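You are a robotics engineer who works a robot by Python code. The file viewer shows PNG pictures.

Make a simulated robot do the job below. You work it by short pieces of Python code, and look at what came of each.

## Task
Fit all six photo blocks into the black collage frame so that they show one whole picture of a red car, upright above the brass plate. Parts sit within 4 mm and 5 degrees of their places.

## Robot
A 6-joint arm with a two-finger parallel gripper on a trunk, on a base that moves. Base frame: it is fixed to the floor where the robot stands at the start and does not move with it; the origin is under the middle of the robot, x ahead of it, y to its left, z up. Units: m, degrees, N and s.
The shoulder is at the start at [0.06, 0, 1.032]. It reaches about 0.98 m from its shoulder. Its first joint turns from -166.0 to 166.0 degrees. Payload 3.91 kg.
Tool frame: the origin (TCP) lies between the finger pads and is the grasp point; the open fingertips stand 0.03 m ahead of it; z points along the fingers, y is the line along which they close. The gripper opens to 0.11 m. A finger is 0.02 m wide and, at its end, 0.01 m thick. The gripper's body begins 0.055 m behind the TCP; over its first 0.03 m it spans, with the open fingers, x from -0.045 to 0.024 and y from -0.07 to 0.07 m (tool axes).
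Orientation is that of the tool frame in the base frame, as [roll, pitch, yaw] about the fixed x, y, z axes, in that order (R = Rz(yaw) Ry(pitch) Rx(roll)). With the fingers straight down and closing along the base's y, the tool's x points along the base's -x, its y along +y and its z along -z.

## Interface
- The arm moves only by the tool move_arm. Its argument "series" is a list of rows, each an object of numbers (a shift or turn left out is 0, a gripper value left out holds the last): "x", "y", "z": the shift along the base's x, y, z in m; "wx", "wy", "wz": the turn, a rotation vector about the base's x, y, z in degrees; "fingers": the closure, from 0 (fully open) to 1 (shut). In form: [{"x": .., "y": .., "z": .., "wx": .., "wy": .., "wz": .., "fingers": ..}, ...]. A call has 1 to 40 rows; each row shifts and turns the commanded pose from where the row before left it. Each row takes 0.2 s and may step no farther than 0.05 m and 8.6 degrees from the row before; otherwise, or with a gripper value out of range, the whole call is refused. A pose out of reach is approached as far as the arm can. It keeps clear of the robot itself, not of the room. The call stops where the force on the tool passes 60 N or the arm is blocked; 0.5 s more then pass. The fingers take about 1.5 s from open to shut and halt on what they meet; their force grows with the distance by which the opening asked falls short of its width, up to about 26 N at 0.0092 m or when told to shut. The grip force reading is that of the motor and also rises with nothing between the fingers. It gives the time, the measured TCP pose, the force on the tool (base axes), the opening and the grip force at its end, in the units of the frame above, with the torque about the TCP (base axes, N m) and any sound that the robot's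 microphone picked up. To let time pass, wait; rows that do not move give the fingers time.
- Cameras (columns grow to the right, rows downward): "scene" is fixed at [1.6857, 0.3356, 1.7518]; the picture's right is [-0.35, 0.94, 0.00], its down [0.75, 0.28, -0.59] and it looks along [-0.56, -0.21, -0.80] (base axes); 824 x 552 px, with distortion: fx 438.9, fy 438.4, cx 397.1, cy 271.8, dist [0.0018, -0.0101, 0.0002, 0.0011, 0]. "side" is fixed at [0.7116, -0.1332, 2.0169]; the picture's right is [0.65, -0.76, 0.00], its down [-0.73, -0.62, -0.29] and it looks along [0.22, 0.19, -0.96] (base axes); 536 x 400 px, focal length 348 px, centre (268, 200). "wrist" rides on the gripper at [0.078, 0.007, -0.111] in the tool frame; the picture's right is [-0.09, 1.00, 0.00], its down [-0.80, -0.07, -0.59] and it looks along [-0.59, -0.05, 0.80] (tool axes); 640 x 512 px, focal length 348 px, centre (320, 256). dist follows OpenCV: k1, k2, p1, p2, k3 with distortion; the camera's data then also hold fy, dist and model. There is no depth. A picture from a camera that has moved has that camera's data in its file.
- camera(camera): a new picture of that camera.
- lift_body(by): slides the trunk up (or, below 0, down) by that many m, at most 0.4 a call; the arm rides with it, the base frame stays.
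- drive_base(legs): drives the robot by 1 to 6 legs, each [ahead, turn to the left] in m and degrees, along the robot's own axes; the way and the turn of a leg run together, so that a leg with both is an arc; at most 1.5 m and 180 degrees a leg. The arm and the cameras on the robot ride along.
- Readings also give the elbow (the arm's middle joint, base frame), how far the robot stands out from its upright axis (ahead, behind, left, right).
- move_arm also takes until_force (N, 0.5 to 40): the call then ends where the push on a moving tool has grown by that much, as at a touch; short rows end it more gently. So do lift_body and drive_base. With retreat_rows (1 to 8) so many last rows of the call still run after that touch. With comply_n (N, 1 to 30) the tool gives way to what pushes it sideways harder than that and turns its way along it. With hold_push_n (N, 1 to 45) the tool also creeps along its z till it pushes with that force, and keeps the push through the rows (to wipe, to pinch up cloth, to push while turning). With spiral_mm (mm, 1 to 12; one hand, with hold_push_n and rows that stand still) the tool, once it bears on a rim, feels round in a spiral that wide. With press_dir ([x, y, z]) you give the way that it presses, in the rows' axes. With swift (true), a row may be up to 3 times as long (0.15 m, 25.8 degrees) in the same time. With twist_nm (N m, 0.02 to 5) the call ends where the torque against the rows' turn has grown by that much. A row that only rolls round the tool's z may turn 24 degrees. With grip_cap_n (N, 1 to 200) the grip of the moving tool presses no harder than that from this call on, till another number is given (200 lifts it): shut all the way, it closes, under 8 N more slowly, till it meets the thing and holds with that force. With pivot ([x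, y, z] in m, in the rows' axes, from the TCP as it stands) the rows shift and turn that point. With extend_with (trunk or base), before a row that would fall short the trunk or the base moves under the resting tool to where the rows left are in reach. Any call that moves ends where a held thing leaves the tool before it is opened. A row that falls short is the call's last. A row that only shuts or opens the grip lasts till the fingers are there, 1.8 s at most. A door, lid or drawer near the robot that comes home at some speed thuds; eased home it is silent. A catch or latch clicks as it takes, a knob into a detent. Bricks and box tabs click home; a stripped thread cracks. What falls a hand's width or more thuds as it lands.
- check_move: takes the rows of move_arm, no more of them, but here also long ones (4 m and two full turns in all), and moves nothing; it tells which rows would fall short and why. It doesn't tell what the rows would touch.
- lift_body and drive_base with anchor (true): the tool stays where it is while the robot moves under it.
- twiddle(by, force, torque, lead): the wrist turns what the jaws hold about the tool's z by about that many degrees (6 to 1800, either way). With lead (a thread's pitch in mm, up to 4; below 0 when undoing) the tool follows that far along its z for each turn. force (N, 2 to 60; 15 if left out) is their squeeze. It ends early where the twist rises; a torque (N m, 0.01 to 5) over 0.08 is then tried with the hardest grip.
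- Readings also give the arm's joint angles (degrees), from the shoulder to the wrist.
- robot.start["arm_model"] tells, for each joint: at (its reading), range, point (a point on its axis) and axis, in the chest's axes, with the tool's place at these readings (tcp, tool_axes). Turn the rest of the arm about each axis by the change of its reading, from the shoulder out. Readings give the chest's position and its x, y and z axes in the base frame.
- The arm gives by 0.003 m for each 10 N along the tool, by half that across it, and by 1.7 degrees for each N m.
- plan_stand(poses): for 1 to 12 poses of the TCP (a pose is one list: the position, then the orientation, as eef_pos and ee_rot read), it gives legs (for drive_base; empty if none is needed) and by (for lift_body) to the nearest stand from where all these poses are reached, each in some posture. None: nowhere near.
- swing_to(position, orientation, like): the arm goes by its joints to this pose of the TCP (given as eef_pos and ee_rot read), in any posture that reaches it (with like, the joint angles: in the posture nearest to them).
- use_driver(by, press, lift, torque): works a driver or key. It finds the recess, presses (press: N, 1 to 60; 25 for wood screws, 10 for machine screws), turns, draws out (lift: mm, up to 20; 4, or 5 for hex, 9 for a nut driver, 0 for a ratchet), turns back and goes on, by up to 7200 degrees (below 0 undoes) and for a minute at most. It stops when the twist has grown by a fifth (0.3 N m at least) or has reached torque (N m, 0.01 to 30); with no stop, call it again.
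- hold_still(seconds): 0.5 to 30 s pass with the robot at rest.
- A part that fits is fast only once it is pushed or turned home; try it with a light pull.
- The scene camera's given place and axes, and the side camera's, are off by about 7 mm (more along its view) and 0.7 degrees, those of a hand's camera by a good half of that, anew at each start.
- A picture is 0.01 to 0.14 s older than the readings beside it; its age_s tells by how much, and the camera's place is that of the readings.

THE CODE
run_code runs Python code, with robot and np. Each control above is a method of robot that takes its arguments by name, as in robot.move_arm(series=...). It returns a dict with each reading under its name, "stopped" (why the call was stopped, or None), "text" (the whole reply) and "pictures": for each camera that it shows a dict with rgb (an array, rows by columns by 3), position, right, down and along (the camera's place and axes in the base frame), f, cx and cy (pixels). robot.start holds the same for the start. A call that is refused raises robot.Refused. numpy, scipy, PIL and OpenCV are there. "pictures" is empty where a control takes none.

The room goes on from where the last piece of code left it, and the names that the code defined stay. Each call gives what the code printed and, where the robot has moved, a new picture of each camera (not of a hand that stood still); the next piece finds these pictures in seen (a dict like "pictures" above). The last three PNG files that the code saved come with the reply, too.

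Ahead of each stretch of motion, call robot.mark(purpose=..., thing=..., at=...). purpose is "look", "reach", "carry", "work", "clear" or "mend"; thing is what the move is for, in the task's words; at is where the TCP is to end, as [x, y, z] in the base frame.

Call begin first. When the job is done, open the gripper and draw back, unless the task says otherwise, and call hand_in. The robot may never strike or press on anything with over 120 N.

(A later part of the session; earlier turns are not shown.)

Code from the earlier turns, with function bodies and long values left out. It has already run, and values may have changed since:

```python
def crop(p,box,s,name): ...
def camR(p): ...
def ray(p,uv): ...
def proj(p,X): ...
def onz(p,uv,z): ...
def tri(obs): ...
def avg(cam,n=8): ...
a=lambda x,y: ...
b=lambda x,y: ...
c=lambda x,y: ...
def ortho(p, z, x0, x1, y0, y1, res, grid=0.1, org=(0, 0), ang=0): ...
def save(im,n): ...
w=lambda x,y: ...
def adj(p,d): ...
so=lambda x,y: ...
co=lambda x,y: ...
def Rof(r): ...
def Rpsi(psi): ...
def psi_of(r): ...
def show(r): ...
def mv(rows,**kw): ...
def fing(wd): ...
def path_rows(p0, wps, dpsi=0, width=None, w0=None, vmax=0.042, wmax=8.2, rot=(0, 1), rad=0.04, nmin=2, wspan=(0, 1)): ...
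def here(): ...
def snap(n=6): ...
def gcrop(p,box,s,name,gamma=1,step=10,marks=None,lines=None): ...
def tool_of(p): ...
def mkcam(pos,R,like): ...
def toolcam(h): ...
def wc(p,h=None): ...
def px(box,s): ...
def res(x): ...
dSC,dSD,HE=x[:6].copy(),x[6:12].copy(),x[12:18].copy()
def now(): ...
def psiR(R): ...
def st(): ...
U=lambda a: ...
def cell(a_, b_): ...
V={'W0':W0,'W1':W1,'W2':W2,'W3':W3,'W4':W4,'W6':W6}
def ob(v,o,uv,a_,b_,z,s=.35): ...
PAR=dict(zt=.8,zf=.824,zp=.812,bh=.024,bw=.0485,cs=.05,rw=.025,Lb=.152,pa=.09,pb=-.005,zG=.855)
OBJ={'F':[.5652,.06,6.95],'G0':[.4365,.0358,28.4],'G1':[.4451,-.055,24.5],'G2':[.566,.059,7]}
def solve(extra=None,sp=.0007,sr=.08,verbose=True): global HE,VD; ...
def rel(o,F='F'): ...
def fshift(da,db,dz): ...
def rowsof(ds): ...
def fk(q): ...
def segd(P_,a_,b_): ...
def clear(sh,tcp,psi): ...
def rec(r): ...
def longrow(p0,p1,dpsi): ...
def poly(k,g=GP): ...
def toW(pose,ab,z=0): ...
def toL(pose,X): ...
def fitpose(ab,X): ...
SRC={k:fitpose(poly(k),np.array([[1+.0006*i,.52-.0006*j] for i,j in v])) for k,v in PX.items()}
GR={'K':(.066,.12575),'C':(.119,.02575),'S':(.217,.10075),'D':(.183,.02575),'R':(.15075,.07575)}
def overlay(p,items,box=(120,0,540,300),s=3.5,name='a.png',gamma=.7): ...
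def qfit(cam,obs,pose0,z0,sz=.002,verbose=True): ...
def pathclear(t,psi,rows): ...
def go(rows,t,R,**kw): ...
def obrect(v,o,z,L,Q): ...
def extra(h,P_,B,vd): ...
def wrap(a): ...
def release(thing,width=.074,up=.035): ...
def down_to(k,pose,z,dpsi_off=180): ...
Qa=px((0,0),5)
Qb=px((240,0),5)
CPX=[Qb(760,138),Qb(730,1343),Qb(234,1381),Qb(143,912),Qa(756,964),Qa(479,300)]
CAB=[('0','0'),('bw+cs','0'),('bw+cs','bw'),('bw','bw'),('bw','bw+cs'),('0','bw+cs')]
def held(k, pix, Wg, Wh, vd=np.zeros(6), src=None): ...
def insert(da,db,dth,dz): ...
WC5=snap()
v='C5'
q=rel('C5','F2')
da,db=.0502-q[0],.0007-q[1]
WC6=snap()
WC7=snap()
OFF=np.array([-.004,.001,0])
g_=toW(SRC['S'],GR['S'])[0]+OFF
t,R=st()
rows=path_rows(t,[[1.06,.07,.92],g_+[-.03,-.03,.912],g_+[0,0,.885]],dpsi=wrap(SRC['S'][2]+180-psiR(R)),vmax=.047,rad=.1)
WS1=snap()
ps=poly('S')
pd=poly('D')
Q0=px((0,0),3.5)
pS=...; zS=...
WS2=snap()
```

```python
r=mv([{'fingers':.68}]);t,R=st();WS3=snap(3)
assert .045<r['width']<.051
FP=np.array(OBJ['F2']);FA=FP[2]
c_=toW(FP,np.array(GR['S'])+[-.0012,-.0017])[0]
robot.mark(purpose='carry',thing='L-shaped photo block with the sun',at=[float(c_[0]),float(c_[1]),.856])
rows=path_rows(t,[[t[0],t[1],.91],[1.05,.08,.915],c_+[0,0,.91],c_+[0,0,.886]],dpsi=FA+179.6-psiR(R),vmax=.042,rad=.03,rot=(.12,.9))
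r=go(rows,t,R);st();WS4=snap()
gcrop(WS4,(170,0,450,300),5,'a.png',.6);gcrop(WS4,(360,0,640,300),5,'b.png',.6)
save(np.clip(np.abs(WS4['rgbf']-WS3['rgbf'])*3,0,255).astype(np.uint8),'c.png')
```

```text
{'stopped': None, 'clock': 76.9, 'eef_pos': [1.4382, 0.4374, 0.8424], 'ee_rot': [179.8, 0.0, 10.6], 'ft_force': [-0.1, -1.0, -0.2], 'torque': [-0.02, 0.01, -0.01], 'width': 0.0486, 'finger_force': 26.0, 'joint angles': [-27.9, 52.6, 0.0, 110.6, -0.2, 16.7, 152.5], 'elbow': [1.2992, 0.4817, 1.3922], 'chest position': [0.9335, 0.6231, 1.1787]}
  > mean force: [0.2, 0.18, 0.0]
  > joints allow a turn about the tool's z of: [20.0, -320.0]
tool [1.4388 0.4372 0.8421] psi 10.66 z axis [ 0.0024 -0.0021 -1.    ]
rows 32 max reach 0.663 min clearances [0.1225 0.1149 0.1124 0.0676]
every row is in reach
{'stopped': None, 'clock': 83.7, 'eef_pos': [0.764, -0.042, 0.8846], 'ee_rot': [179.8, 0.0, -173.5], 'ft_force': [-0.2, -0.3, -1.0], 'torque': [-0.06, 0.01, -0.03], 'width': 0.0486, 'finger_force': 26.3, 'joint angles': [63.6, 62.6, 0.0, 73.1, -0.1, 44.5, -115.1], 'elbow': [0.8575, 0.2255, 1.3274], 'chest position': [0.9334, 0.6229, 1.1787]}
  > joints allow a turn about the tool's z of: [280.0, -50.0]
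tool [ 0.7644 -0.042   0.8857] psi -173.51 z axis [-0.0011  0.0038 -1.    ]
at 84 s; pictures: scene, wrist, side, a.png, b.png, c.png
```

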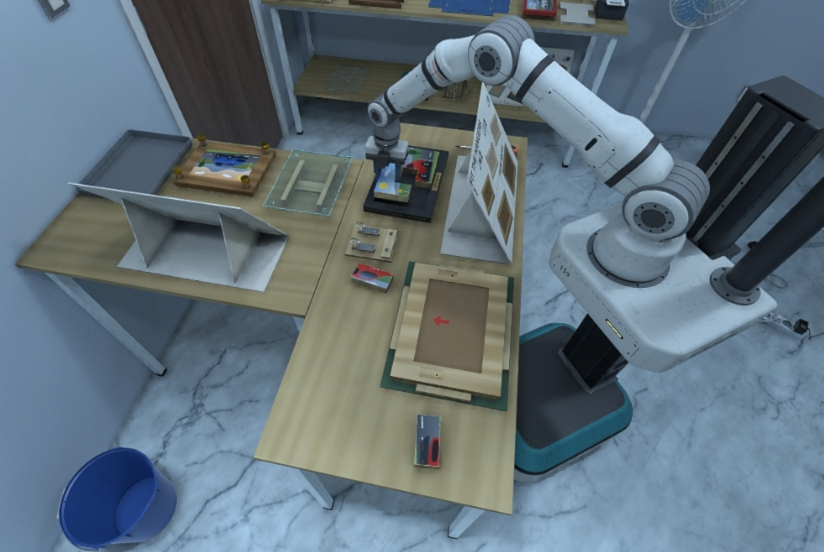

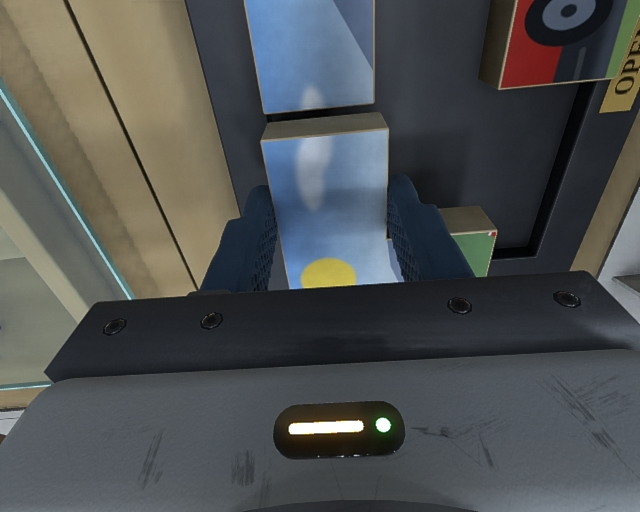

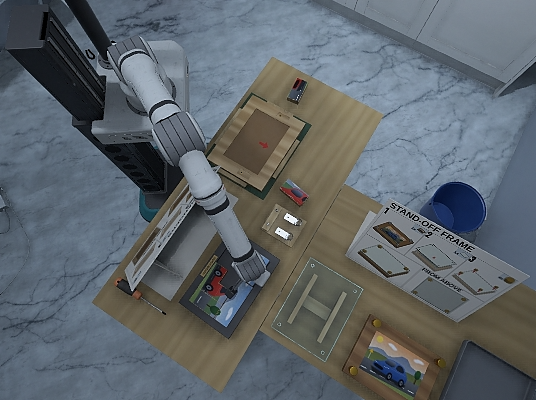

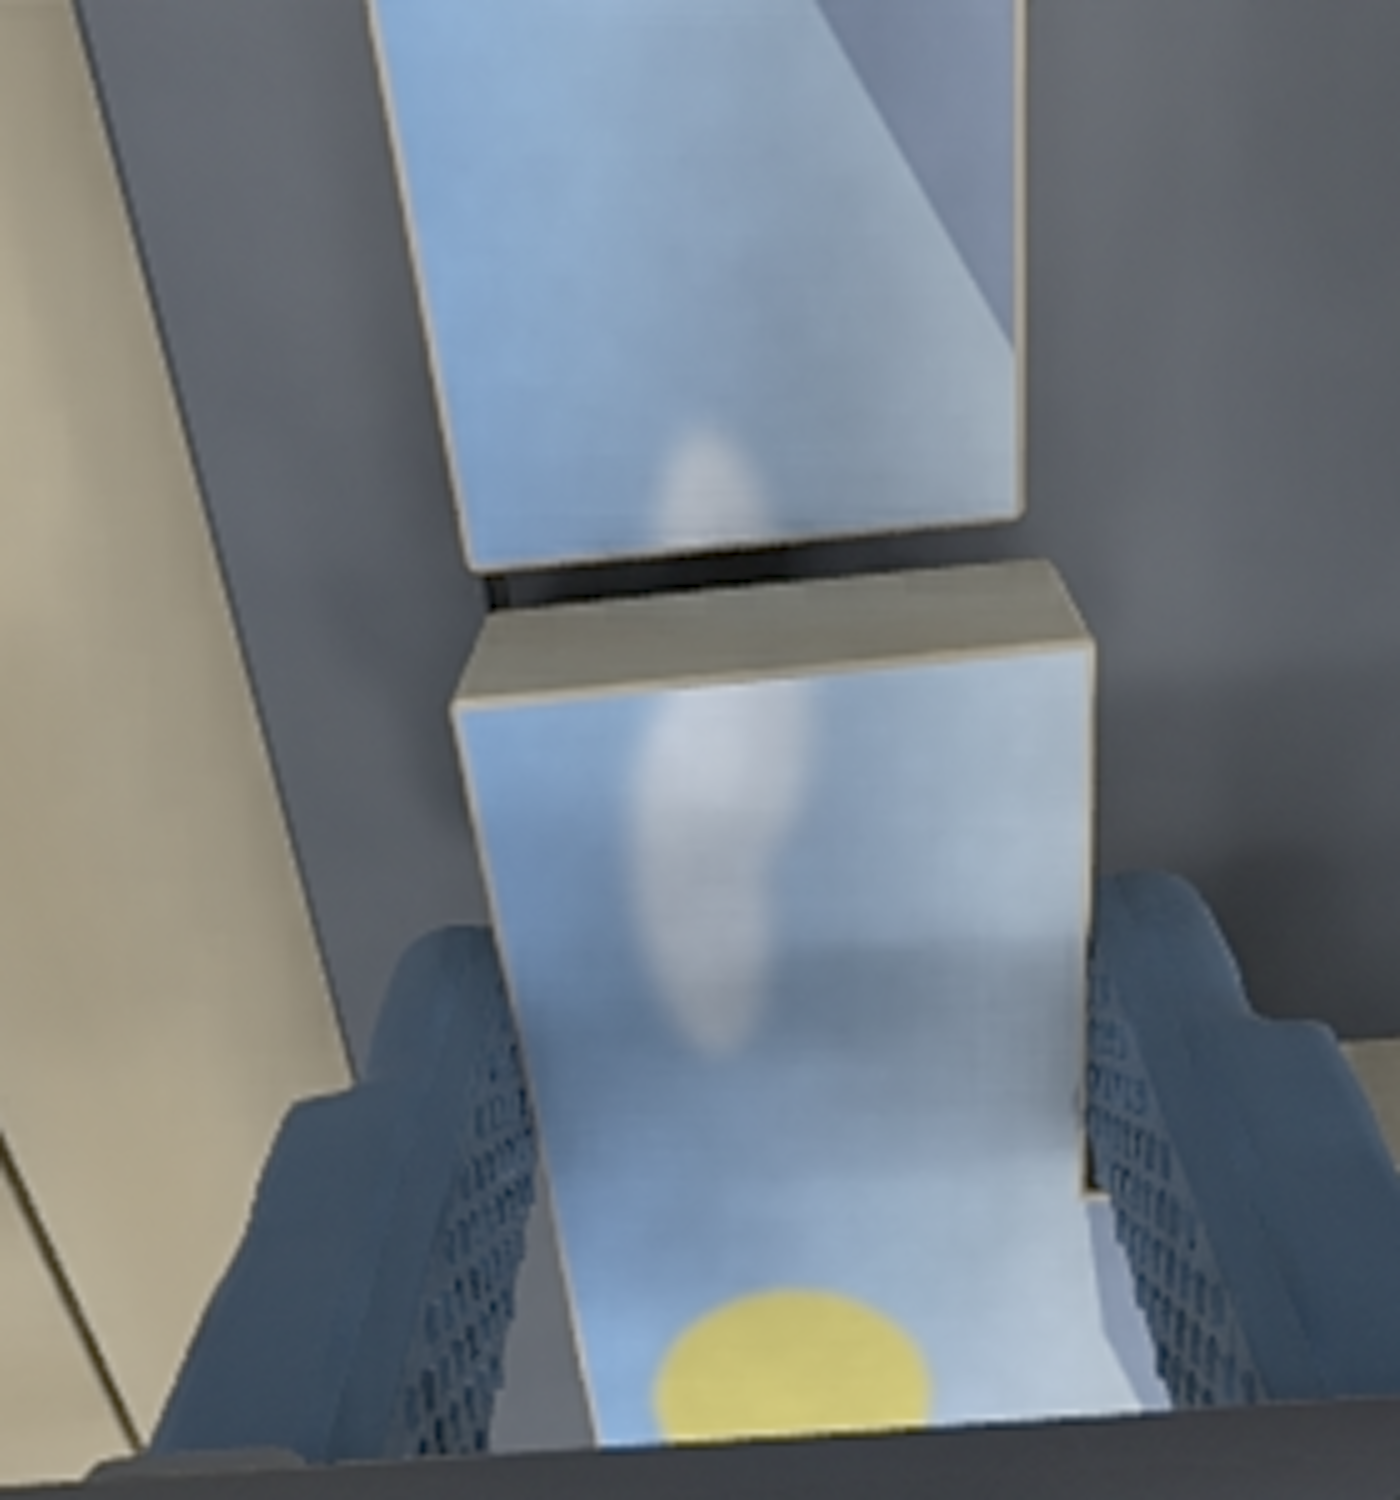

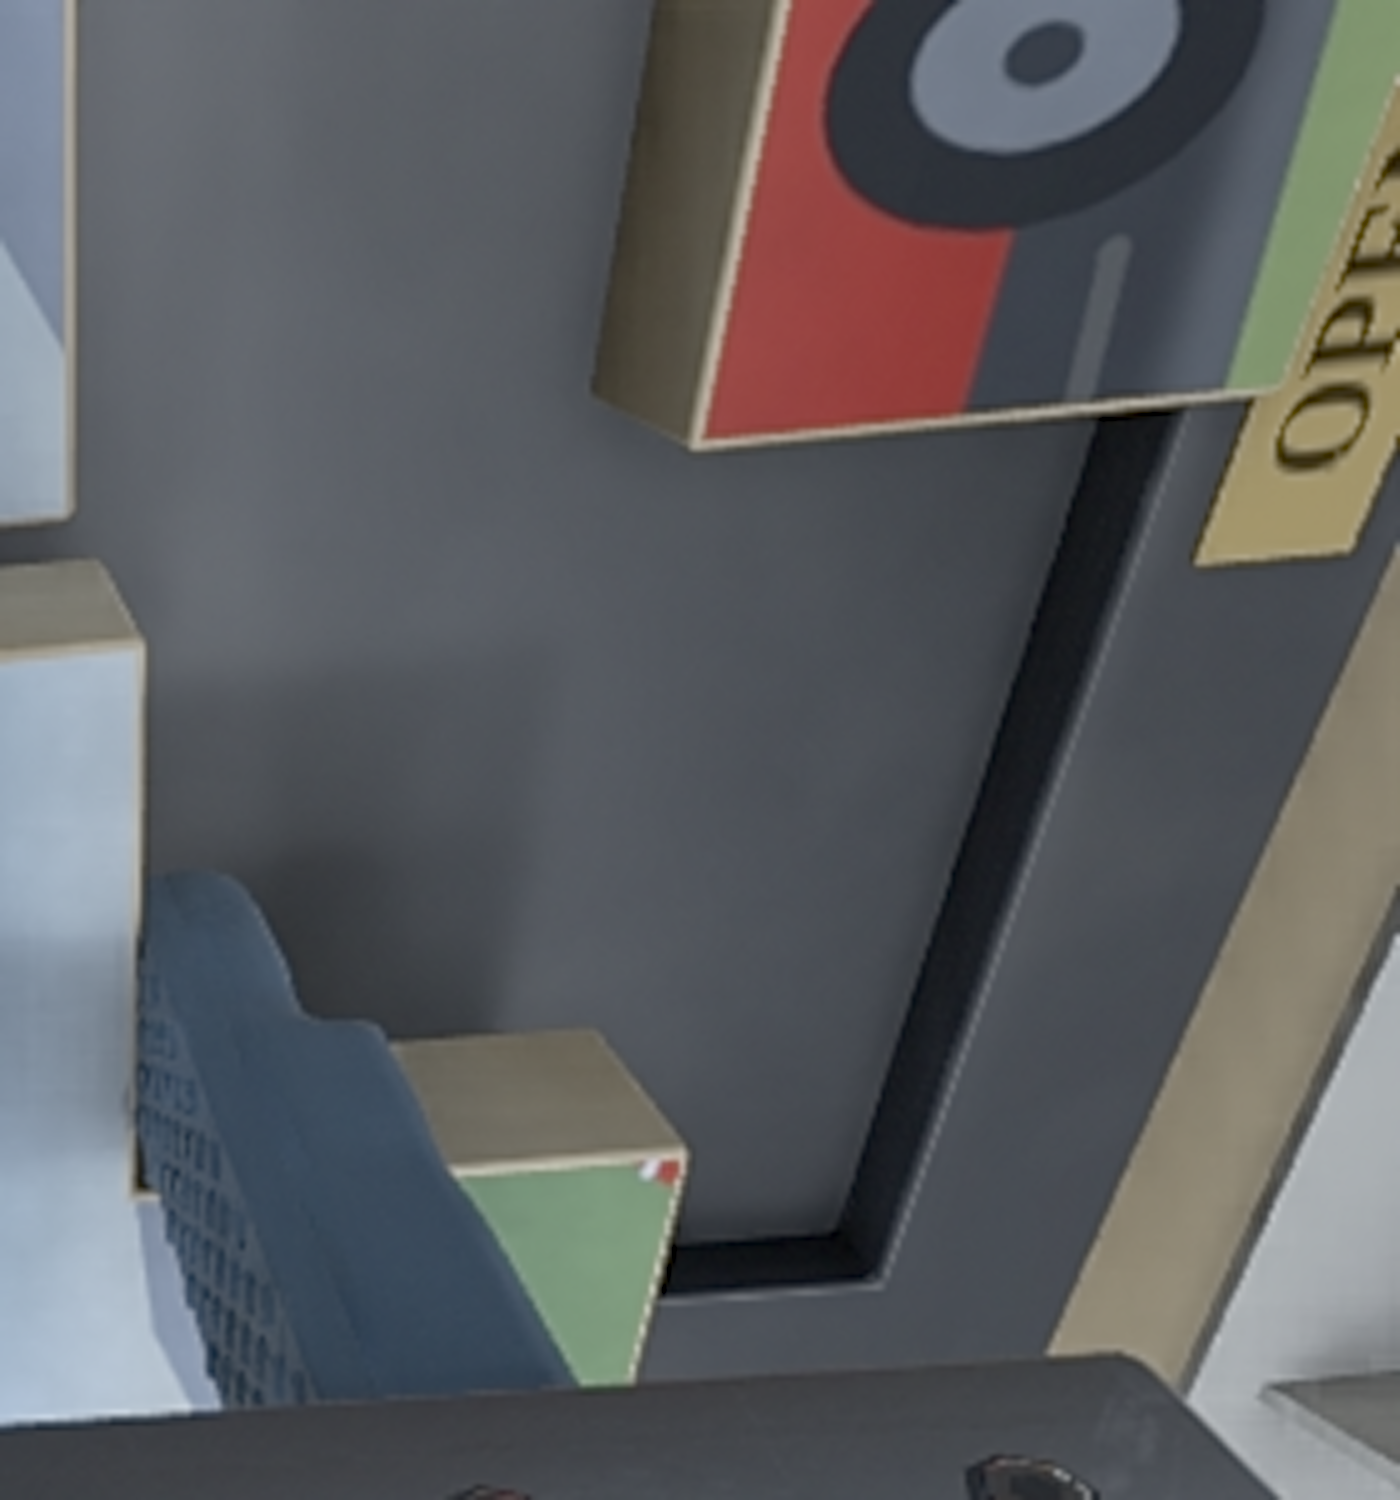

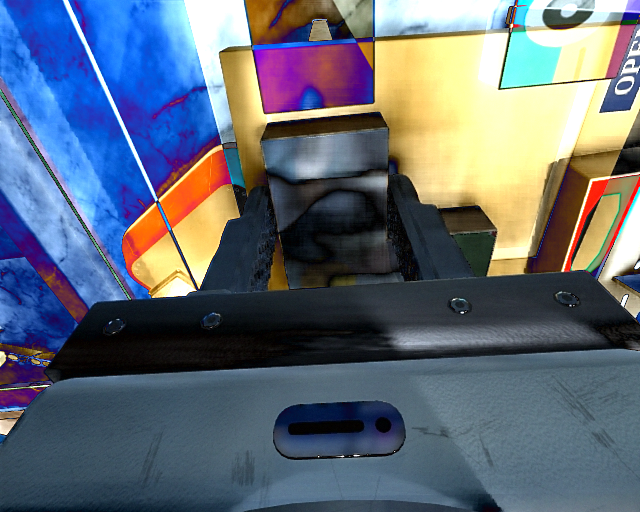

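```python
Qa=px((170,0),5);Qb=px((360,0),5);Q7=px((0,0),3)
v='C7';V[v]=WC7;OBJ['CP']=list(OBJ['C5'])
for uv,ab in zip([(1141,73),(1135,690),(880,708),(842,459),(545,485),(432,149)],CAB): ob(v,'CP',Q7(*uv),*ab,'zp+bh',.6)
for uv,ab in zip([(1167,324),(1255,316),(1155,730),(1226,724)],[('pa','pb'),('pa','pb2'),('La-pa','pb'),('La-pa','pb2')]): ob(v,'F2',Q7(*uv),*ab,'zf+.001',.5)
ob(v,'GP',Q7(425,147),'bw','bw+cs','zp+bh',.6);ob(v,'GP',Q7(1136,68),'bw','0','zp+bh',.6);ob(v,'KP',Q7(376,752),'bw+2*cs','bw','zp+bh',.6)
v='S4';V[v]=WS4;PAR['zS']=.865;OBJ['S4']=list(toW(FP,[.151,.101])[0][:2])+[FA]
ob(v,'F2',Qa(74,10),None,'Lb+rw','zf');ob(v,'F2',Qa(352,1075),None,'Lb+rw','zf')
ob(v,'F2',Qb(1194,568),'La-pa','pb','zf+.001');ob(v,'F2',Qb(1351,554),'La-pa','pb2','zf+.001')
ob(v,'F2',Qb(1099,422),None,'0','zp');ob(v,'F2',Qb(837,1232),'La','0','zp');ob(v,'F2',Qb(680,1245),'La',None,'zp');ob(v,'F2',Qb(881,1284),'La+.0007','-.001','zf',.6);ob(v,'F2',Qb(1390,573),None,'-rw','zf-.0005');ob(v,'F2',Qb(1047,1350),None,'-rw','zf-.0005')
ob(v,'KP',Qa(367,10),None,'bw','zp+bh');ob(v,'KP',Qa(1027,10),None,'0','zp+bh');ob(v,'KP',Qa(467,576),'bw+2*cs','bw','zp+bh');ob(v,'KP',Qa(1025,519),'bw+2*cs','0','zp+bh')
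ob(v,'CP',Qb(691,452),'bw+cs','bw','zp+bh');ob(v,'CP',Qb(1286,394),'bw+cs','0','zp+bh',.7);ob(v,'CP',Qb(778,10),None,'bw','zp+bh');ob(v,'CP',Qb(591,392),'bw+cs','bw','zp',.7)
SPX=[Qa(450,702),Qa(1097,638),Qa(1087,1192),Qb(689,1147),Qa(596,1440),Qb(636,1378)]
SAB=[('0','bw'),('0','0'),('cs','0'),('cs','-cs'),(None,'bw'),(None,'-cs')]
for uv,ab in zip(SPX,SAB): ob(v,'S4',uv,*ab,'zS',.6)
ob(v,'S4',Qa(770,585),'0',None,'zS-bh',.6)
solve(extra,verbose=False);print(HE,{k:round(float(v),4) for k,v in PAR.items()})
for k in('GP','KP','CP','S4'): print(k,rel(k,'F2')*[1000,1000,1])
FP=np.array(OBJ['F2']);FA=FP[2]
SOB=[(SPX[0],*ps[3]),(SPX[1],*ps[4]),(SPX[2],*ps[5]),(SPX[3],*ps[0]),(SPX[4],None,ps[3][1]),(SPX[5],None,ps[0][1])]
top,bot=held('S',SOB,WS3,WS4,VD['S4'],pS)
print(np.c_[toL(FP,bot)*1000,bot[:,2],top[:,2]])
bw,cs=PAR['bw'],PAR['cs']
print('K',toL(FP,toW(OBJ['KP'],[[bw+2*cs,0],[bw+2*cs,bw]]))*1000,VD['S4'])
```

```text
[-0.0049 -0.0047 -0.0004  0.0011 -0.0012 -0.0024] {'zt': 0.7996, 'zf': 0.8232, 'zp': 0.8128, 'bh': 0.023, 'bw': 0.0488, 'cs': 0.0497, 'rw': 0.0255, 'Lb': 0.1509, 'pa': 0.0851, 'pb': -0.0056, 'zG': 0.8526, 'zG3': 0.8373, 'zK': 0.8647, 'pb2': -0.0202, 'zK5': 0.838, 'zC': 0.8631, 'La': 0.2506, 'zC5': 0.8395, 'zS': 0.8644}
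GP [0.2811 1.2856 0.0879]
KP [  0.4698 101.7615   0.0329]
CP [49.5159  0.4076 -0.0307]
S4 [150.639   99.9498   0.3391]
pose [   1.6437    0.3497 -168.7133] z 0.8208 res mm [ 0.15  0.16  0.15 -0.32 -0.13 -0.42 -0.17  0.27  0.33 -0.02]
[[200.3381  49.8175   0.8414   0.8644]
 [248.8367  49.4874   0.8416   0.8645]
 [249.5079 147.9849   0.8414   0.8644]
 [151.0108 148.6555   0.8411   0.864 ]
 [150.6803 100.1567   0.8411   0.8641]
 [200.6789  99.8163   0.8413   0.8643]]
K [[148.789  101.6764]
 [148.8171 150.5058]] [-0.0004 -0.0001 -0.0004  0.0007 -0.0022 -0.0003]
at 84 s; pictures: none, as the robot has not moved
```

```python
r=insert(-.0002,.0008,-.36,.0245);WS5=snap()
gcrop(WS5,(120,0,420,300),5,'a.png',.6);gcrop(WS5,(360,0,640,300),5,'b.png',.6)
```

```text
tool [ 0.7644 -0.042   0.8857] psi -173.51 z axis [-0.0011  0.0038 -1.    ]
{'stopped': None, 'clock': 85.5, 'eef_pos': [0.7633, -0.0428, 0.8602], 'ee_rot': [179.8, 0.0, -173.5], 'ft_force': [-0.2, -0.5, -0.3], 'torque': [0.02, 0.03, 0.0], 'width': 0.0486, 'finger_force': 26.2, 'joint angles': [63.6, 65.3, 0.0, 71.8, -0.1, 43.1, -115.1], 'elbow': [0.8537, 0.2185, 1.3113], 'chest position': [0.9333, 0.623, 1.1787]}
  > joints allow a turn about the tool's z of: [280.0, -50.0]
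tool [ 0.7645 -0.0426  0.861 ] psi -173.57 z axis [ 0.0002  0.005  -1.    ]
at 86 s; pictures: scene, wrist, side, a.png, b.png
```

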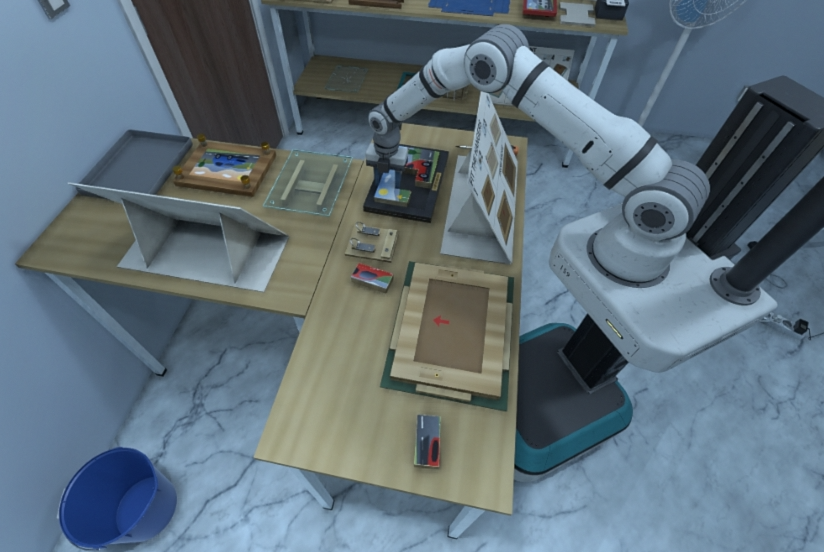

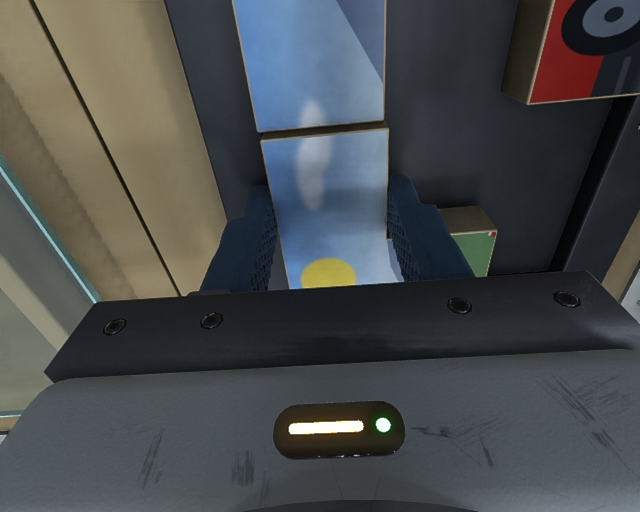

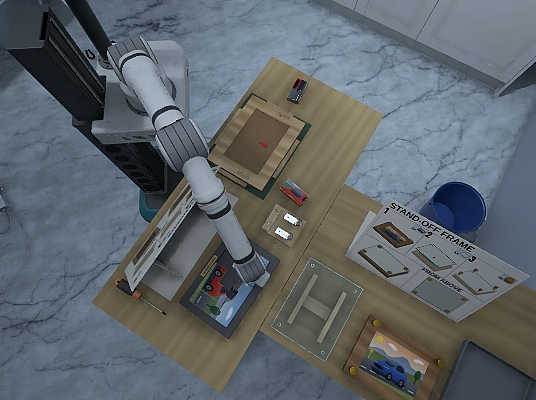

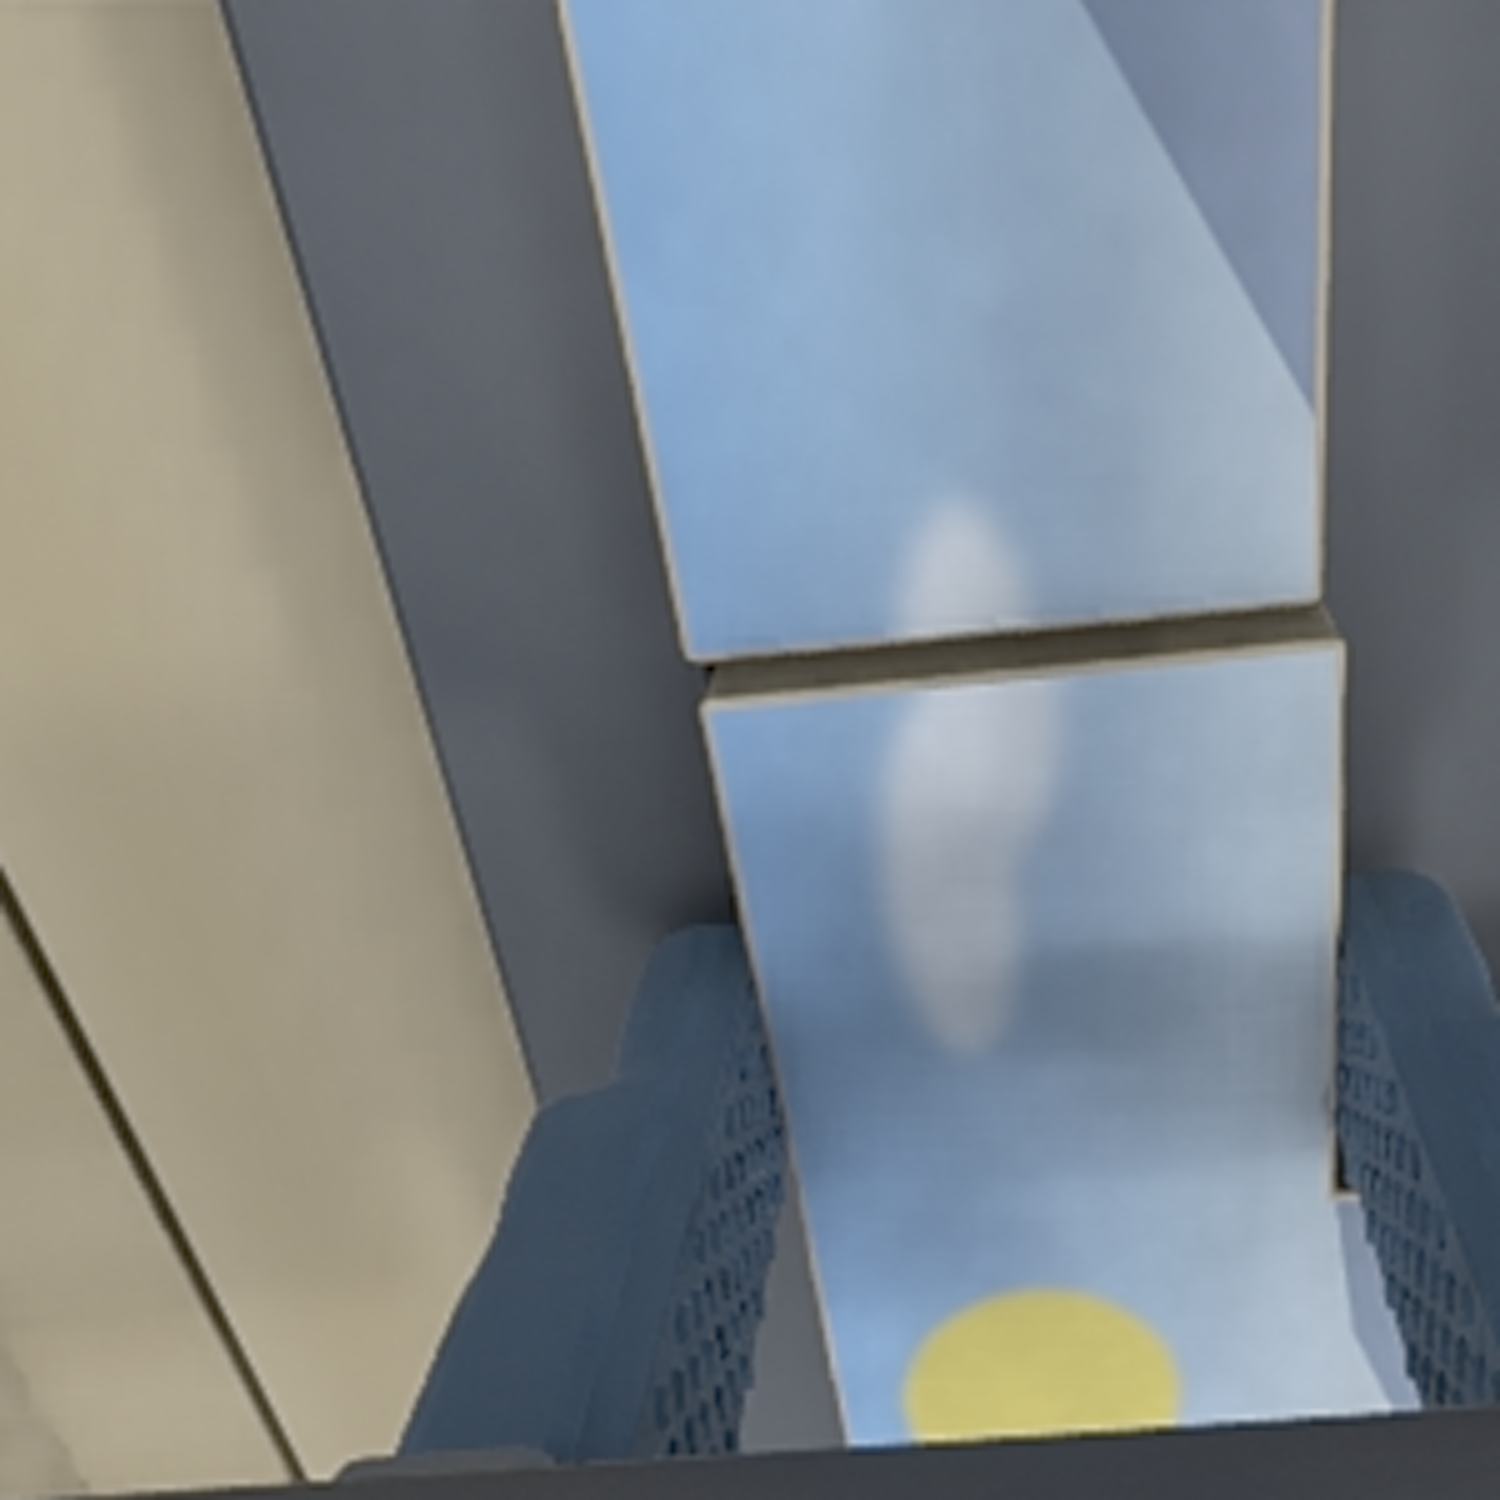

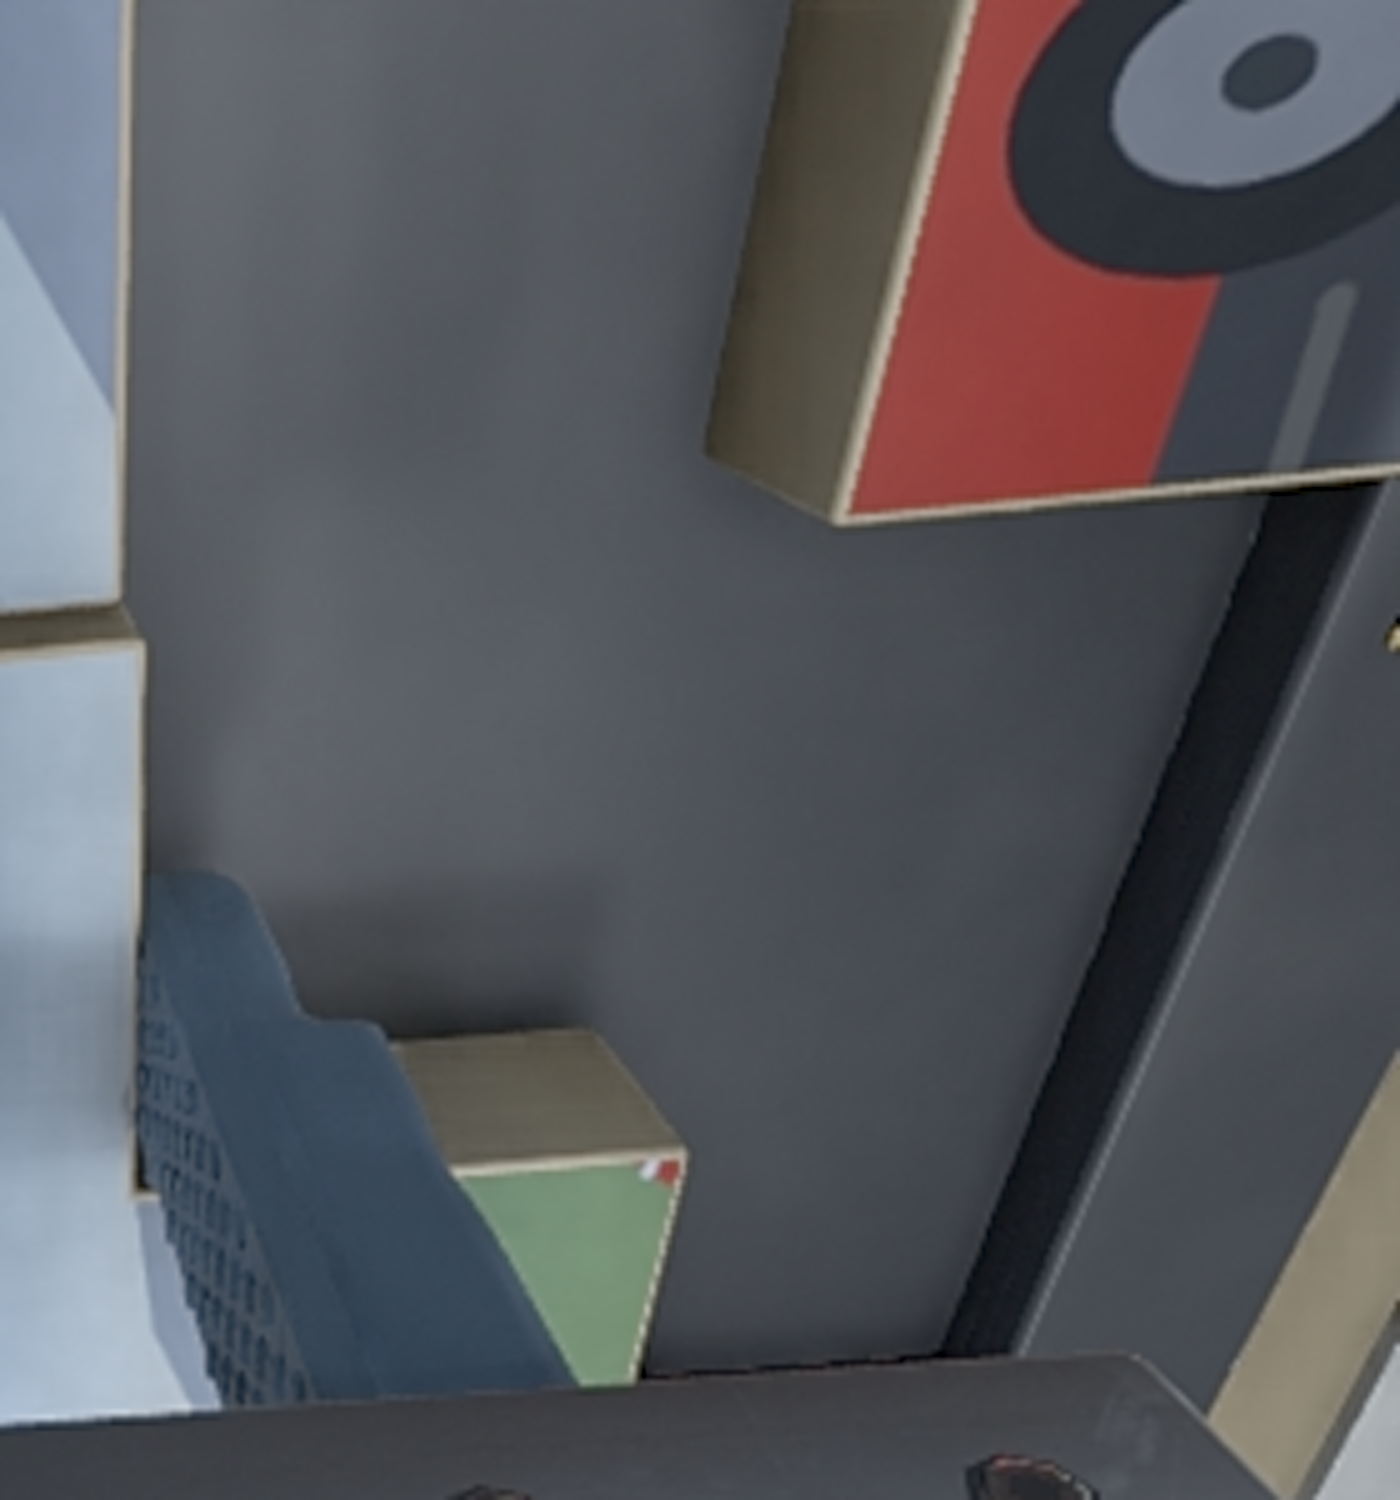

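```python
Qa=px((120,0),5)
v='S5';V[v]=WS5;PAR['zS5']=.84;OBJ['S5']=list(OBJ['S4'])
ob(v,'F2',Qa(220,10),None,'Lb+rw','zf');ob(v,'F2',Qa(537,1095),None,'Lb+rw','zf')
ob(v,'F2',Qb(1266,500),None,'0','zp');ob(v,'F2',Qb(942,1352),'La','0','zp',.6);ob(v,'F2',Qb(1390,1068),None,'-rw','zf-.0005');ob(v,'F2',Qb(1210,1412),None,'-rw','zf-.0005')
ob(v,'KP',Qa(558,10),None,'bw','zp+bh');ob(v,'KP',Qa(1335,10),None,'0','zp+bh');ob(v,'KP',Qa(684,664),'bw+2*cs','bw','zp+bh');ob(v,'KP',Qa(1324,602),'bw+2*cs','0','zp+bh')
ob(v,'CP',Qb(835,528),'bw+cs','bw','zp+bh');ob(v,'CP',Qb(1380,477),'bw+cs',None,'zp+bh');ob(v,'CP',Qb(958,10),None,'bw','zp+bh');ob(v,'CP',Qb(703,455),'bw+cs','bw','zp',.7)
for uv,ab in zip(SPX,SAB): ob(v,'S5',uv,*ab,'zS5',.6)
solve(extra,verbose=False);print(HE,{k:round(float(v),4) for k,v in PAR.items()})
for k in('GP','KP','CP','S4','S5'): print(k,rel(k,'F2')*[1000,1000,1])
q=rel('S5','F2');FP=np.array(OBJ['F2']);gl=np.array([.0335,.02425]);cur=toL(FP,toW(OBJ['S5'],gl))[0]
da,db=gl+[.1513,.1016]-cur;dth=-q[2];print(da,db,dth)
assert abs(da)<.002 and abs(db)<.0025 and abs(dth)<.6
rows=rowsof([fshift(da*.6,db*.6,-.001),fshift(da*.4,db*.4,-.001),[0,0,-.001],[0,0,-.001],[0,0,-.001],[0,0,-.001],[0,0,-.001],[0,0,-.001]]);rows[0]['wz']=float(dth*.8)
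r=mv(rows,until_force=3.5);st();WS6=snap()
gcrop(WS6,(160,0,640,300),3,'a.png',.6)
```

```text
[-0.0049 -0.0048 -0.0004  0.0008 -0.001  -0.0028] {'zt': 0.7995, 'zf': 0.8232, 'zp': 0.8126, 'bh': 0.0231, 'bw': 0.0489, 'cs': 0.0497, 'rw': 0.0255, 'Lb': 0.151, 'pa': 0.0851, 'pb': -0.0056, 'zG': 0.8525, 'zG3': 0.8372, 'zK': 0.8645, 'pb2': -0.0202, 'zK5': 0.8379, 'zC': 0.8631, 'La': 0.2507, 'zC5': 0.8395, 'zS': 0.8643, 'zS5': 0.8399}
GP [0.2727 1.2718 0.0792]
KP [  0.4487 101.7641   0.0203]
CP [49.5952  0.4231 -0.0202]
S4 [150.7186  99.9833   0.3248]
S5 [150.3079 100.5198   0.2764]
0.0008754968374381777 0.0012420921831396564 -0.2764364866281923
{'stopped': "stopped in row 8: the force on the tool changed by as much as was asked; the commanded pose now lies on the row's line, as far along as the tool got", 'clock': 87.6, 'eef_pos': [0.766, -0.043, 0.856], 'ee_rot': [180.0, 0.1, -173.9], 'ft_force': [0.1, 1.1, 1.1], 'torque': [-0.08, 0.0, 0.09], 'width': 0.0486, 'finger_force': 25.6, 'joint angles': [63.5, 65.8, 0.0, 71.4, -0.1, 42.9, -114.6], 'elbow': [0.854, 0.221, 1.3107], 'chest position': [0.9334, 0.6232, 1.1786]}
  > joints allow a turn about the tool's z of: [280.0, -50.0]
  > stopped in row 8: the force on the tool changed by as much as was asked; the commanded pose now lies on the row's line, as far along as the tool got
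tool [ 0.7655 -0.0438  0.8564] psi -173.82 z axis [-0.0015  0.0036 -1.    ]
at 88 s; pictures: scene, wrist, side, a.png
```

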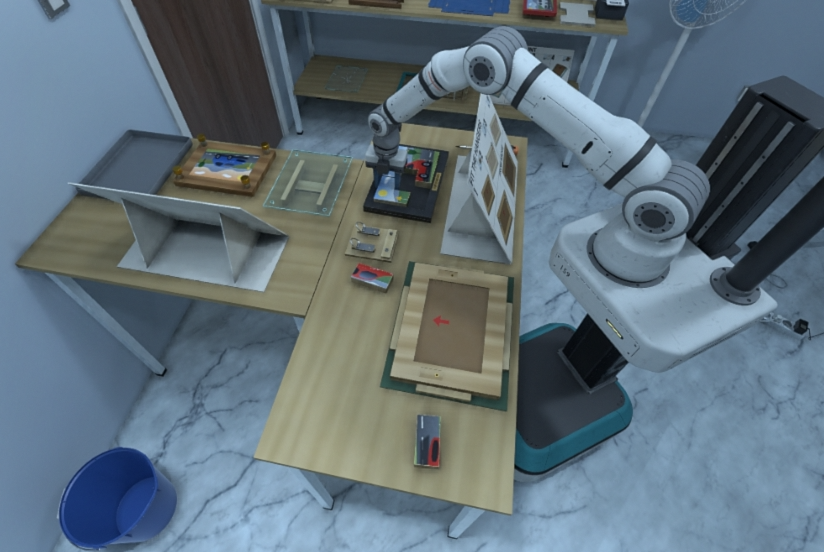

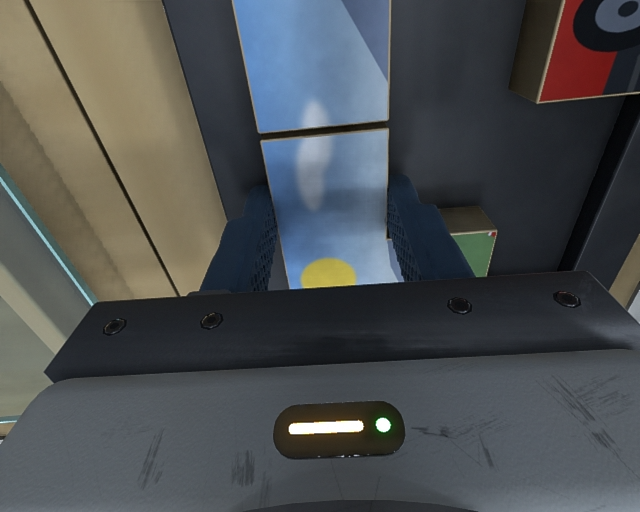

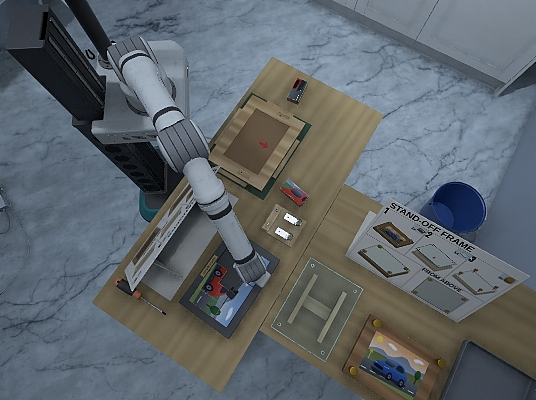

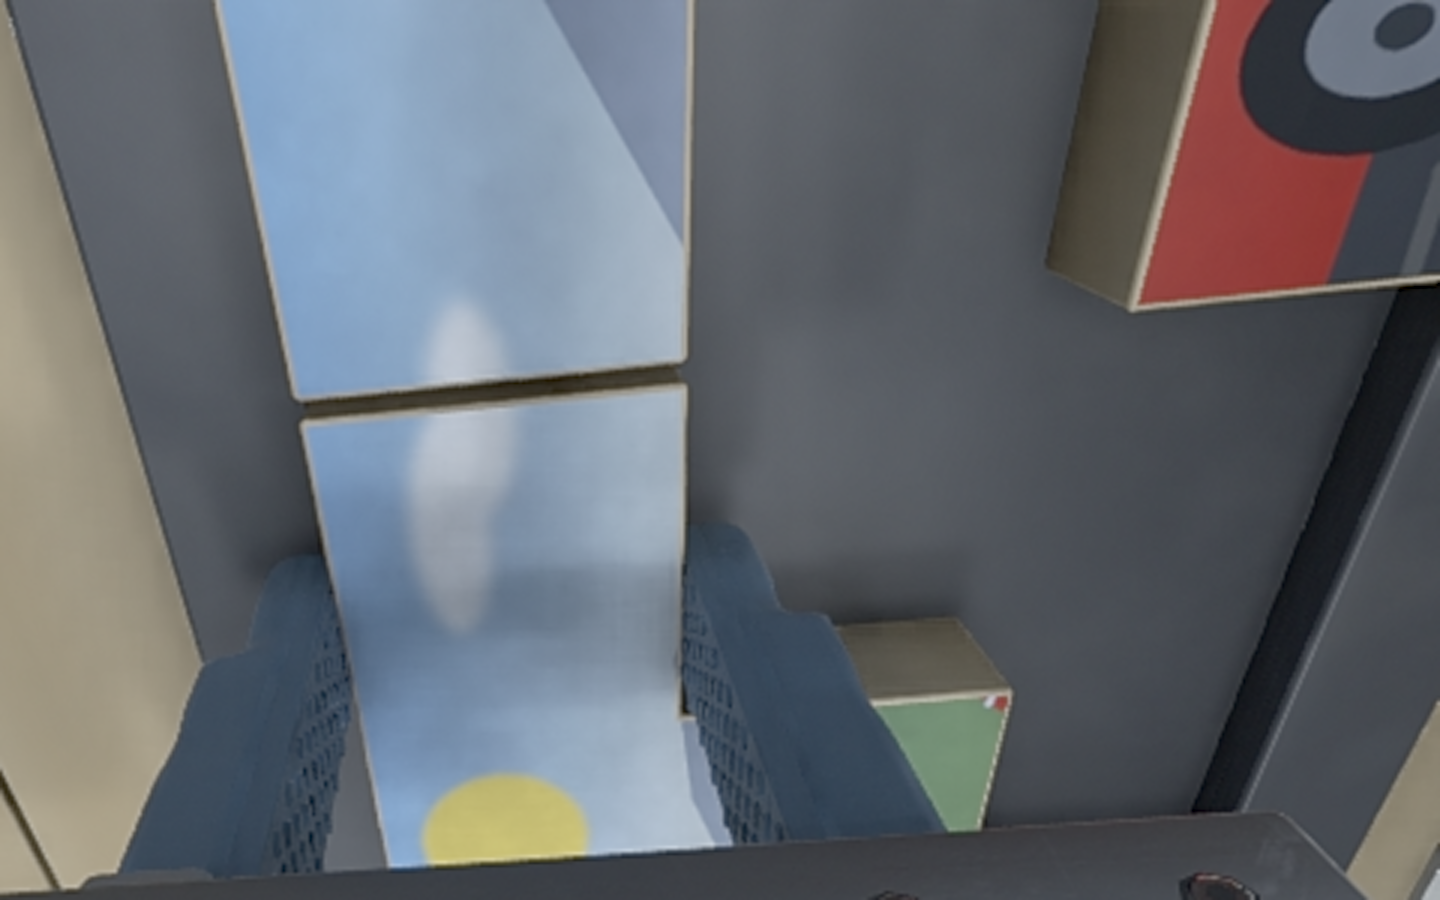

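```python
r=release('L-shaped photo block with the sun');WS7=snap()
Qd=px((420,100),5)
pD0,_=qfit(wc(WS1),[(Qd(602,241),*pd[3]),(Qd(1090,168),pd[3][0],None),(Qd(481,800),None,pd[3][1]),(Qd(846,855),None,pd[0][1])],SRC['D'],.8211,sz=.001)
GR['D']=(.184,.02575)
g_=toW(pD0,GR['D'])[0]
robot.mark(purpose='reach',thing="photo block with the car's front",at=[float(g_[0]),float(g_[1]),.843])
t,R=st()
rows=path_rows(t,[[1.0,.06,.912],g_+[-.05,-.028,.91],g_+[0,0,.885]],dpsi=wrap(pD0[2]-psiR(R)),vmax=.047,rad=.1)
r=go(rows,t,R);st();WD1=snap()
overlay(WD1,[(pD0,pd,.8211)],box=(120,0,540,300))
gcrop(WS7,(160,0,640,300),3,'b.png',.6)
```

```text
{'stopped': None, 'clock': 89.3, 'eef_pos': [0.7642, -0.0414, 0.892], 'ee_rot': [180.0, 0.1, -173.9], 'ft_force': [1.0, 0.5, -0.1], 'torque': [0.0, -0.01, 0.03], 'width': 0.0748, 'finger_force': 0.1, 'joint angles': [63.7, 61.9, 0.0, 73.4, -0.1, 44.8, -114.7], 'elbow': [0.8564, 0.2266, 1.3349], 'chest position': [0.9333, 0.6229, 1.1786]}
  > joints allow a turn about the tool's z of: [280.0, -50.0]
pose [   1.6231    0.326  -164.5683] z 0.8212 res mm [-0.06  0.04  0.06 -0.03 -0.01]
tool [ 0.7639 -0.0421  0.8924] psi -173.89 z axis [ 0.0003  0.0028 -1.    ]
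rows 21 max reach 0.662 min clearances [0.1182 0.1112 0.0935 0.1196]
every row is in reach
{'stopped': None, 'clock': 93.9, 'eef_pos': [1.4408, 0.3007, 0.8833], 'ee_rot': [179.8, 0.1, -164.7], 'ft_force': [0.6, 0.2, 0.2], 'torque': [-0.01, -0.03, 0.01], 'width': 0.0748, 'finger_force': 0.0, 'joint angles': [-13.9, 51.4, 0.0, 100.7, 0.6, 28.0, -46.9], 'elbow': [1.2633, 0.4066, 1.3991], 'chest position': [0.9334, 0.623, 1.1787]}
  > joints allow a turn about the tool's z of: [220.0, -120.0]
tool [1.4396 0.3004 0.8848] psi -164.74 z axis [ 0.0001  0.0052 -1.    ]
at 94 s; pictures: scene, wrist, side, a.png, b.png
```

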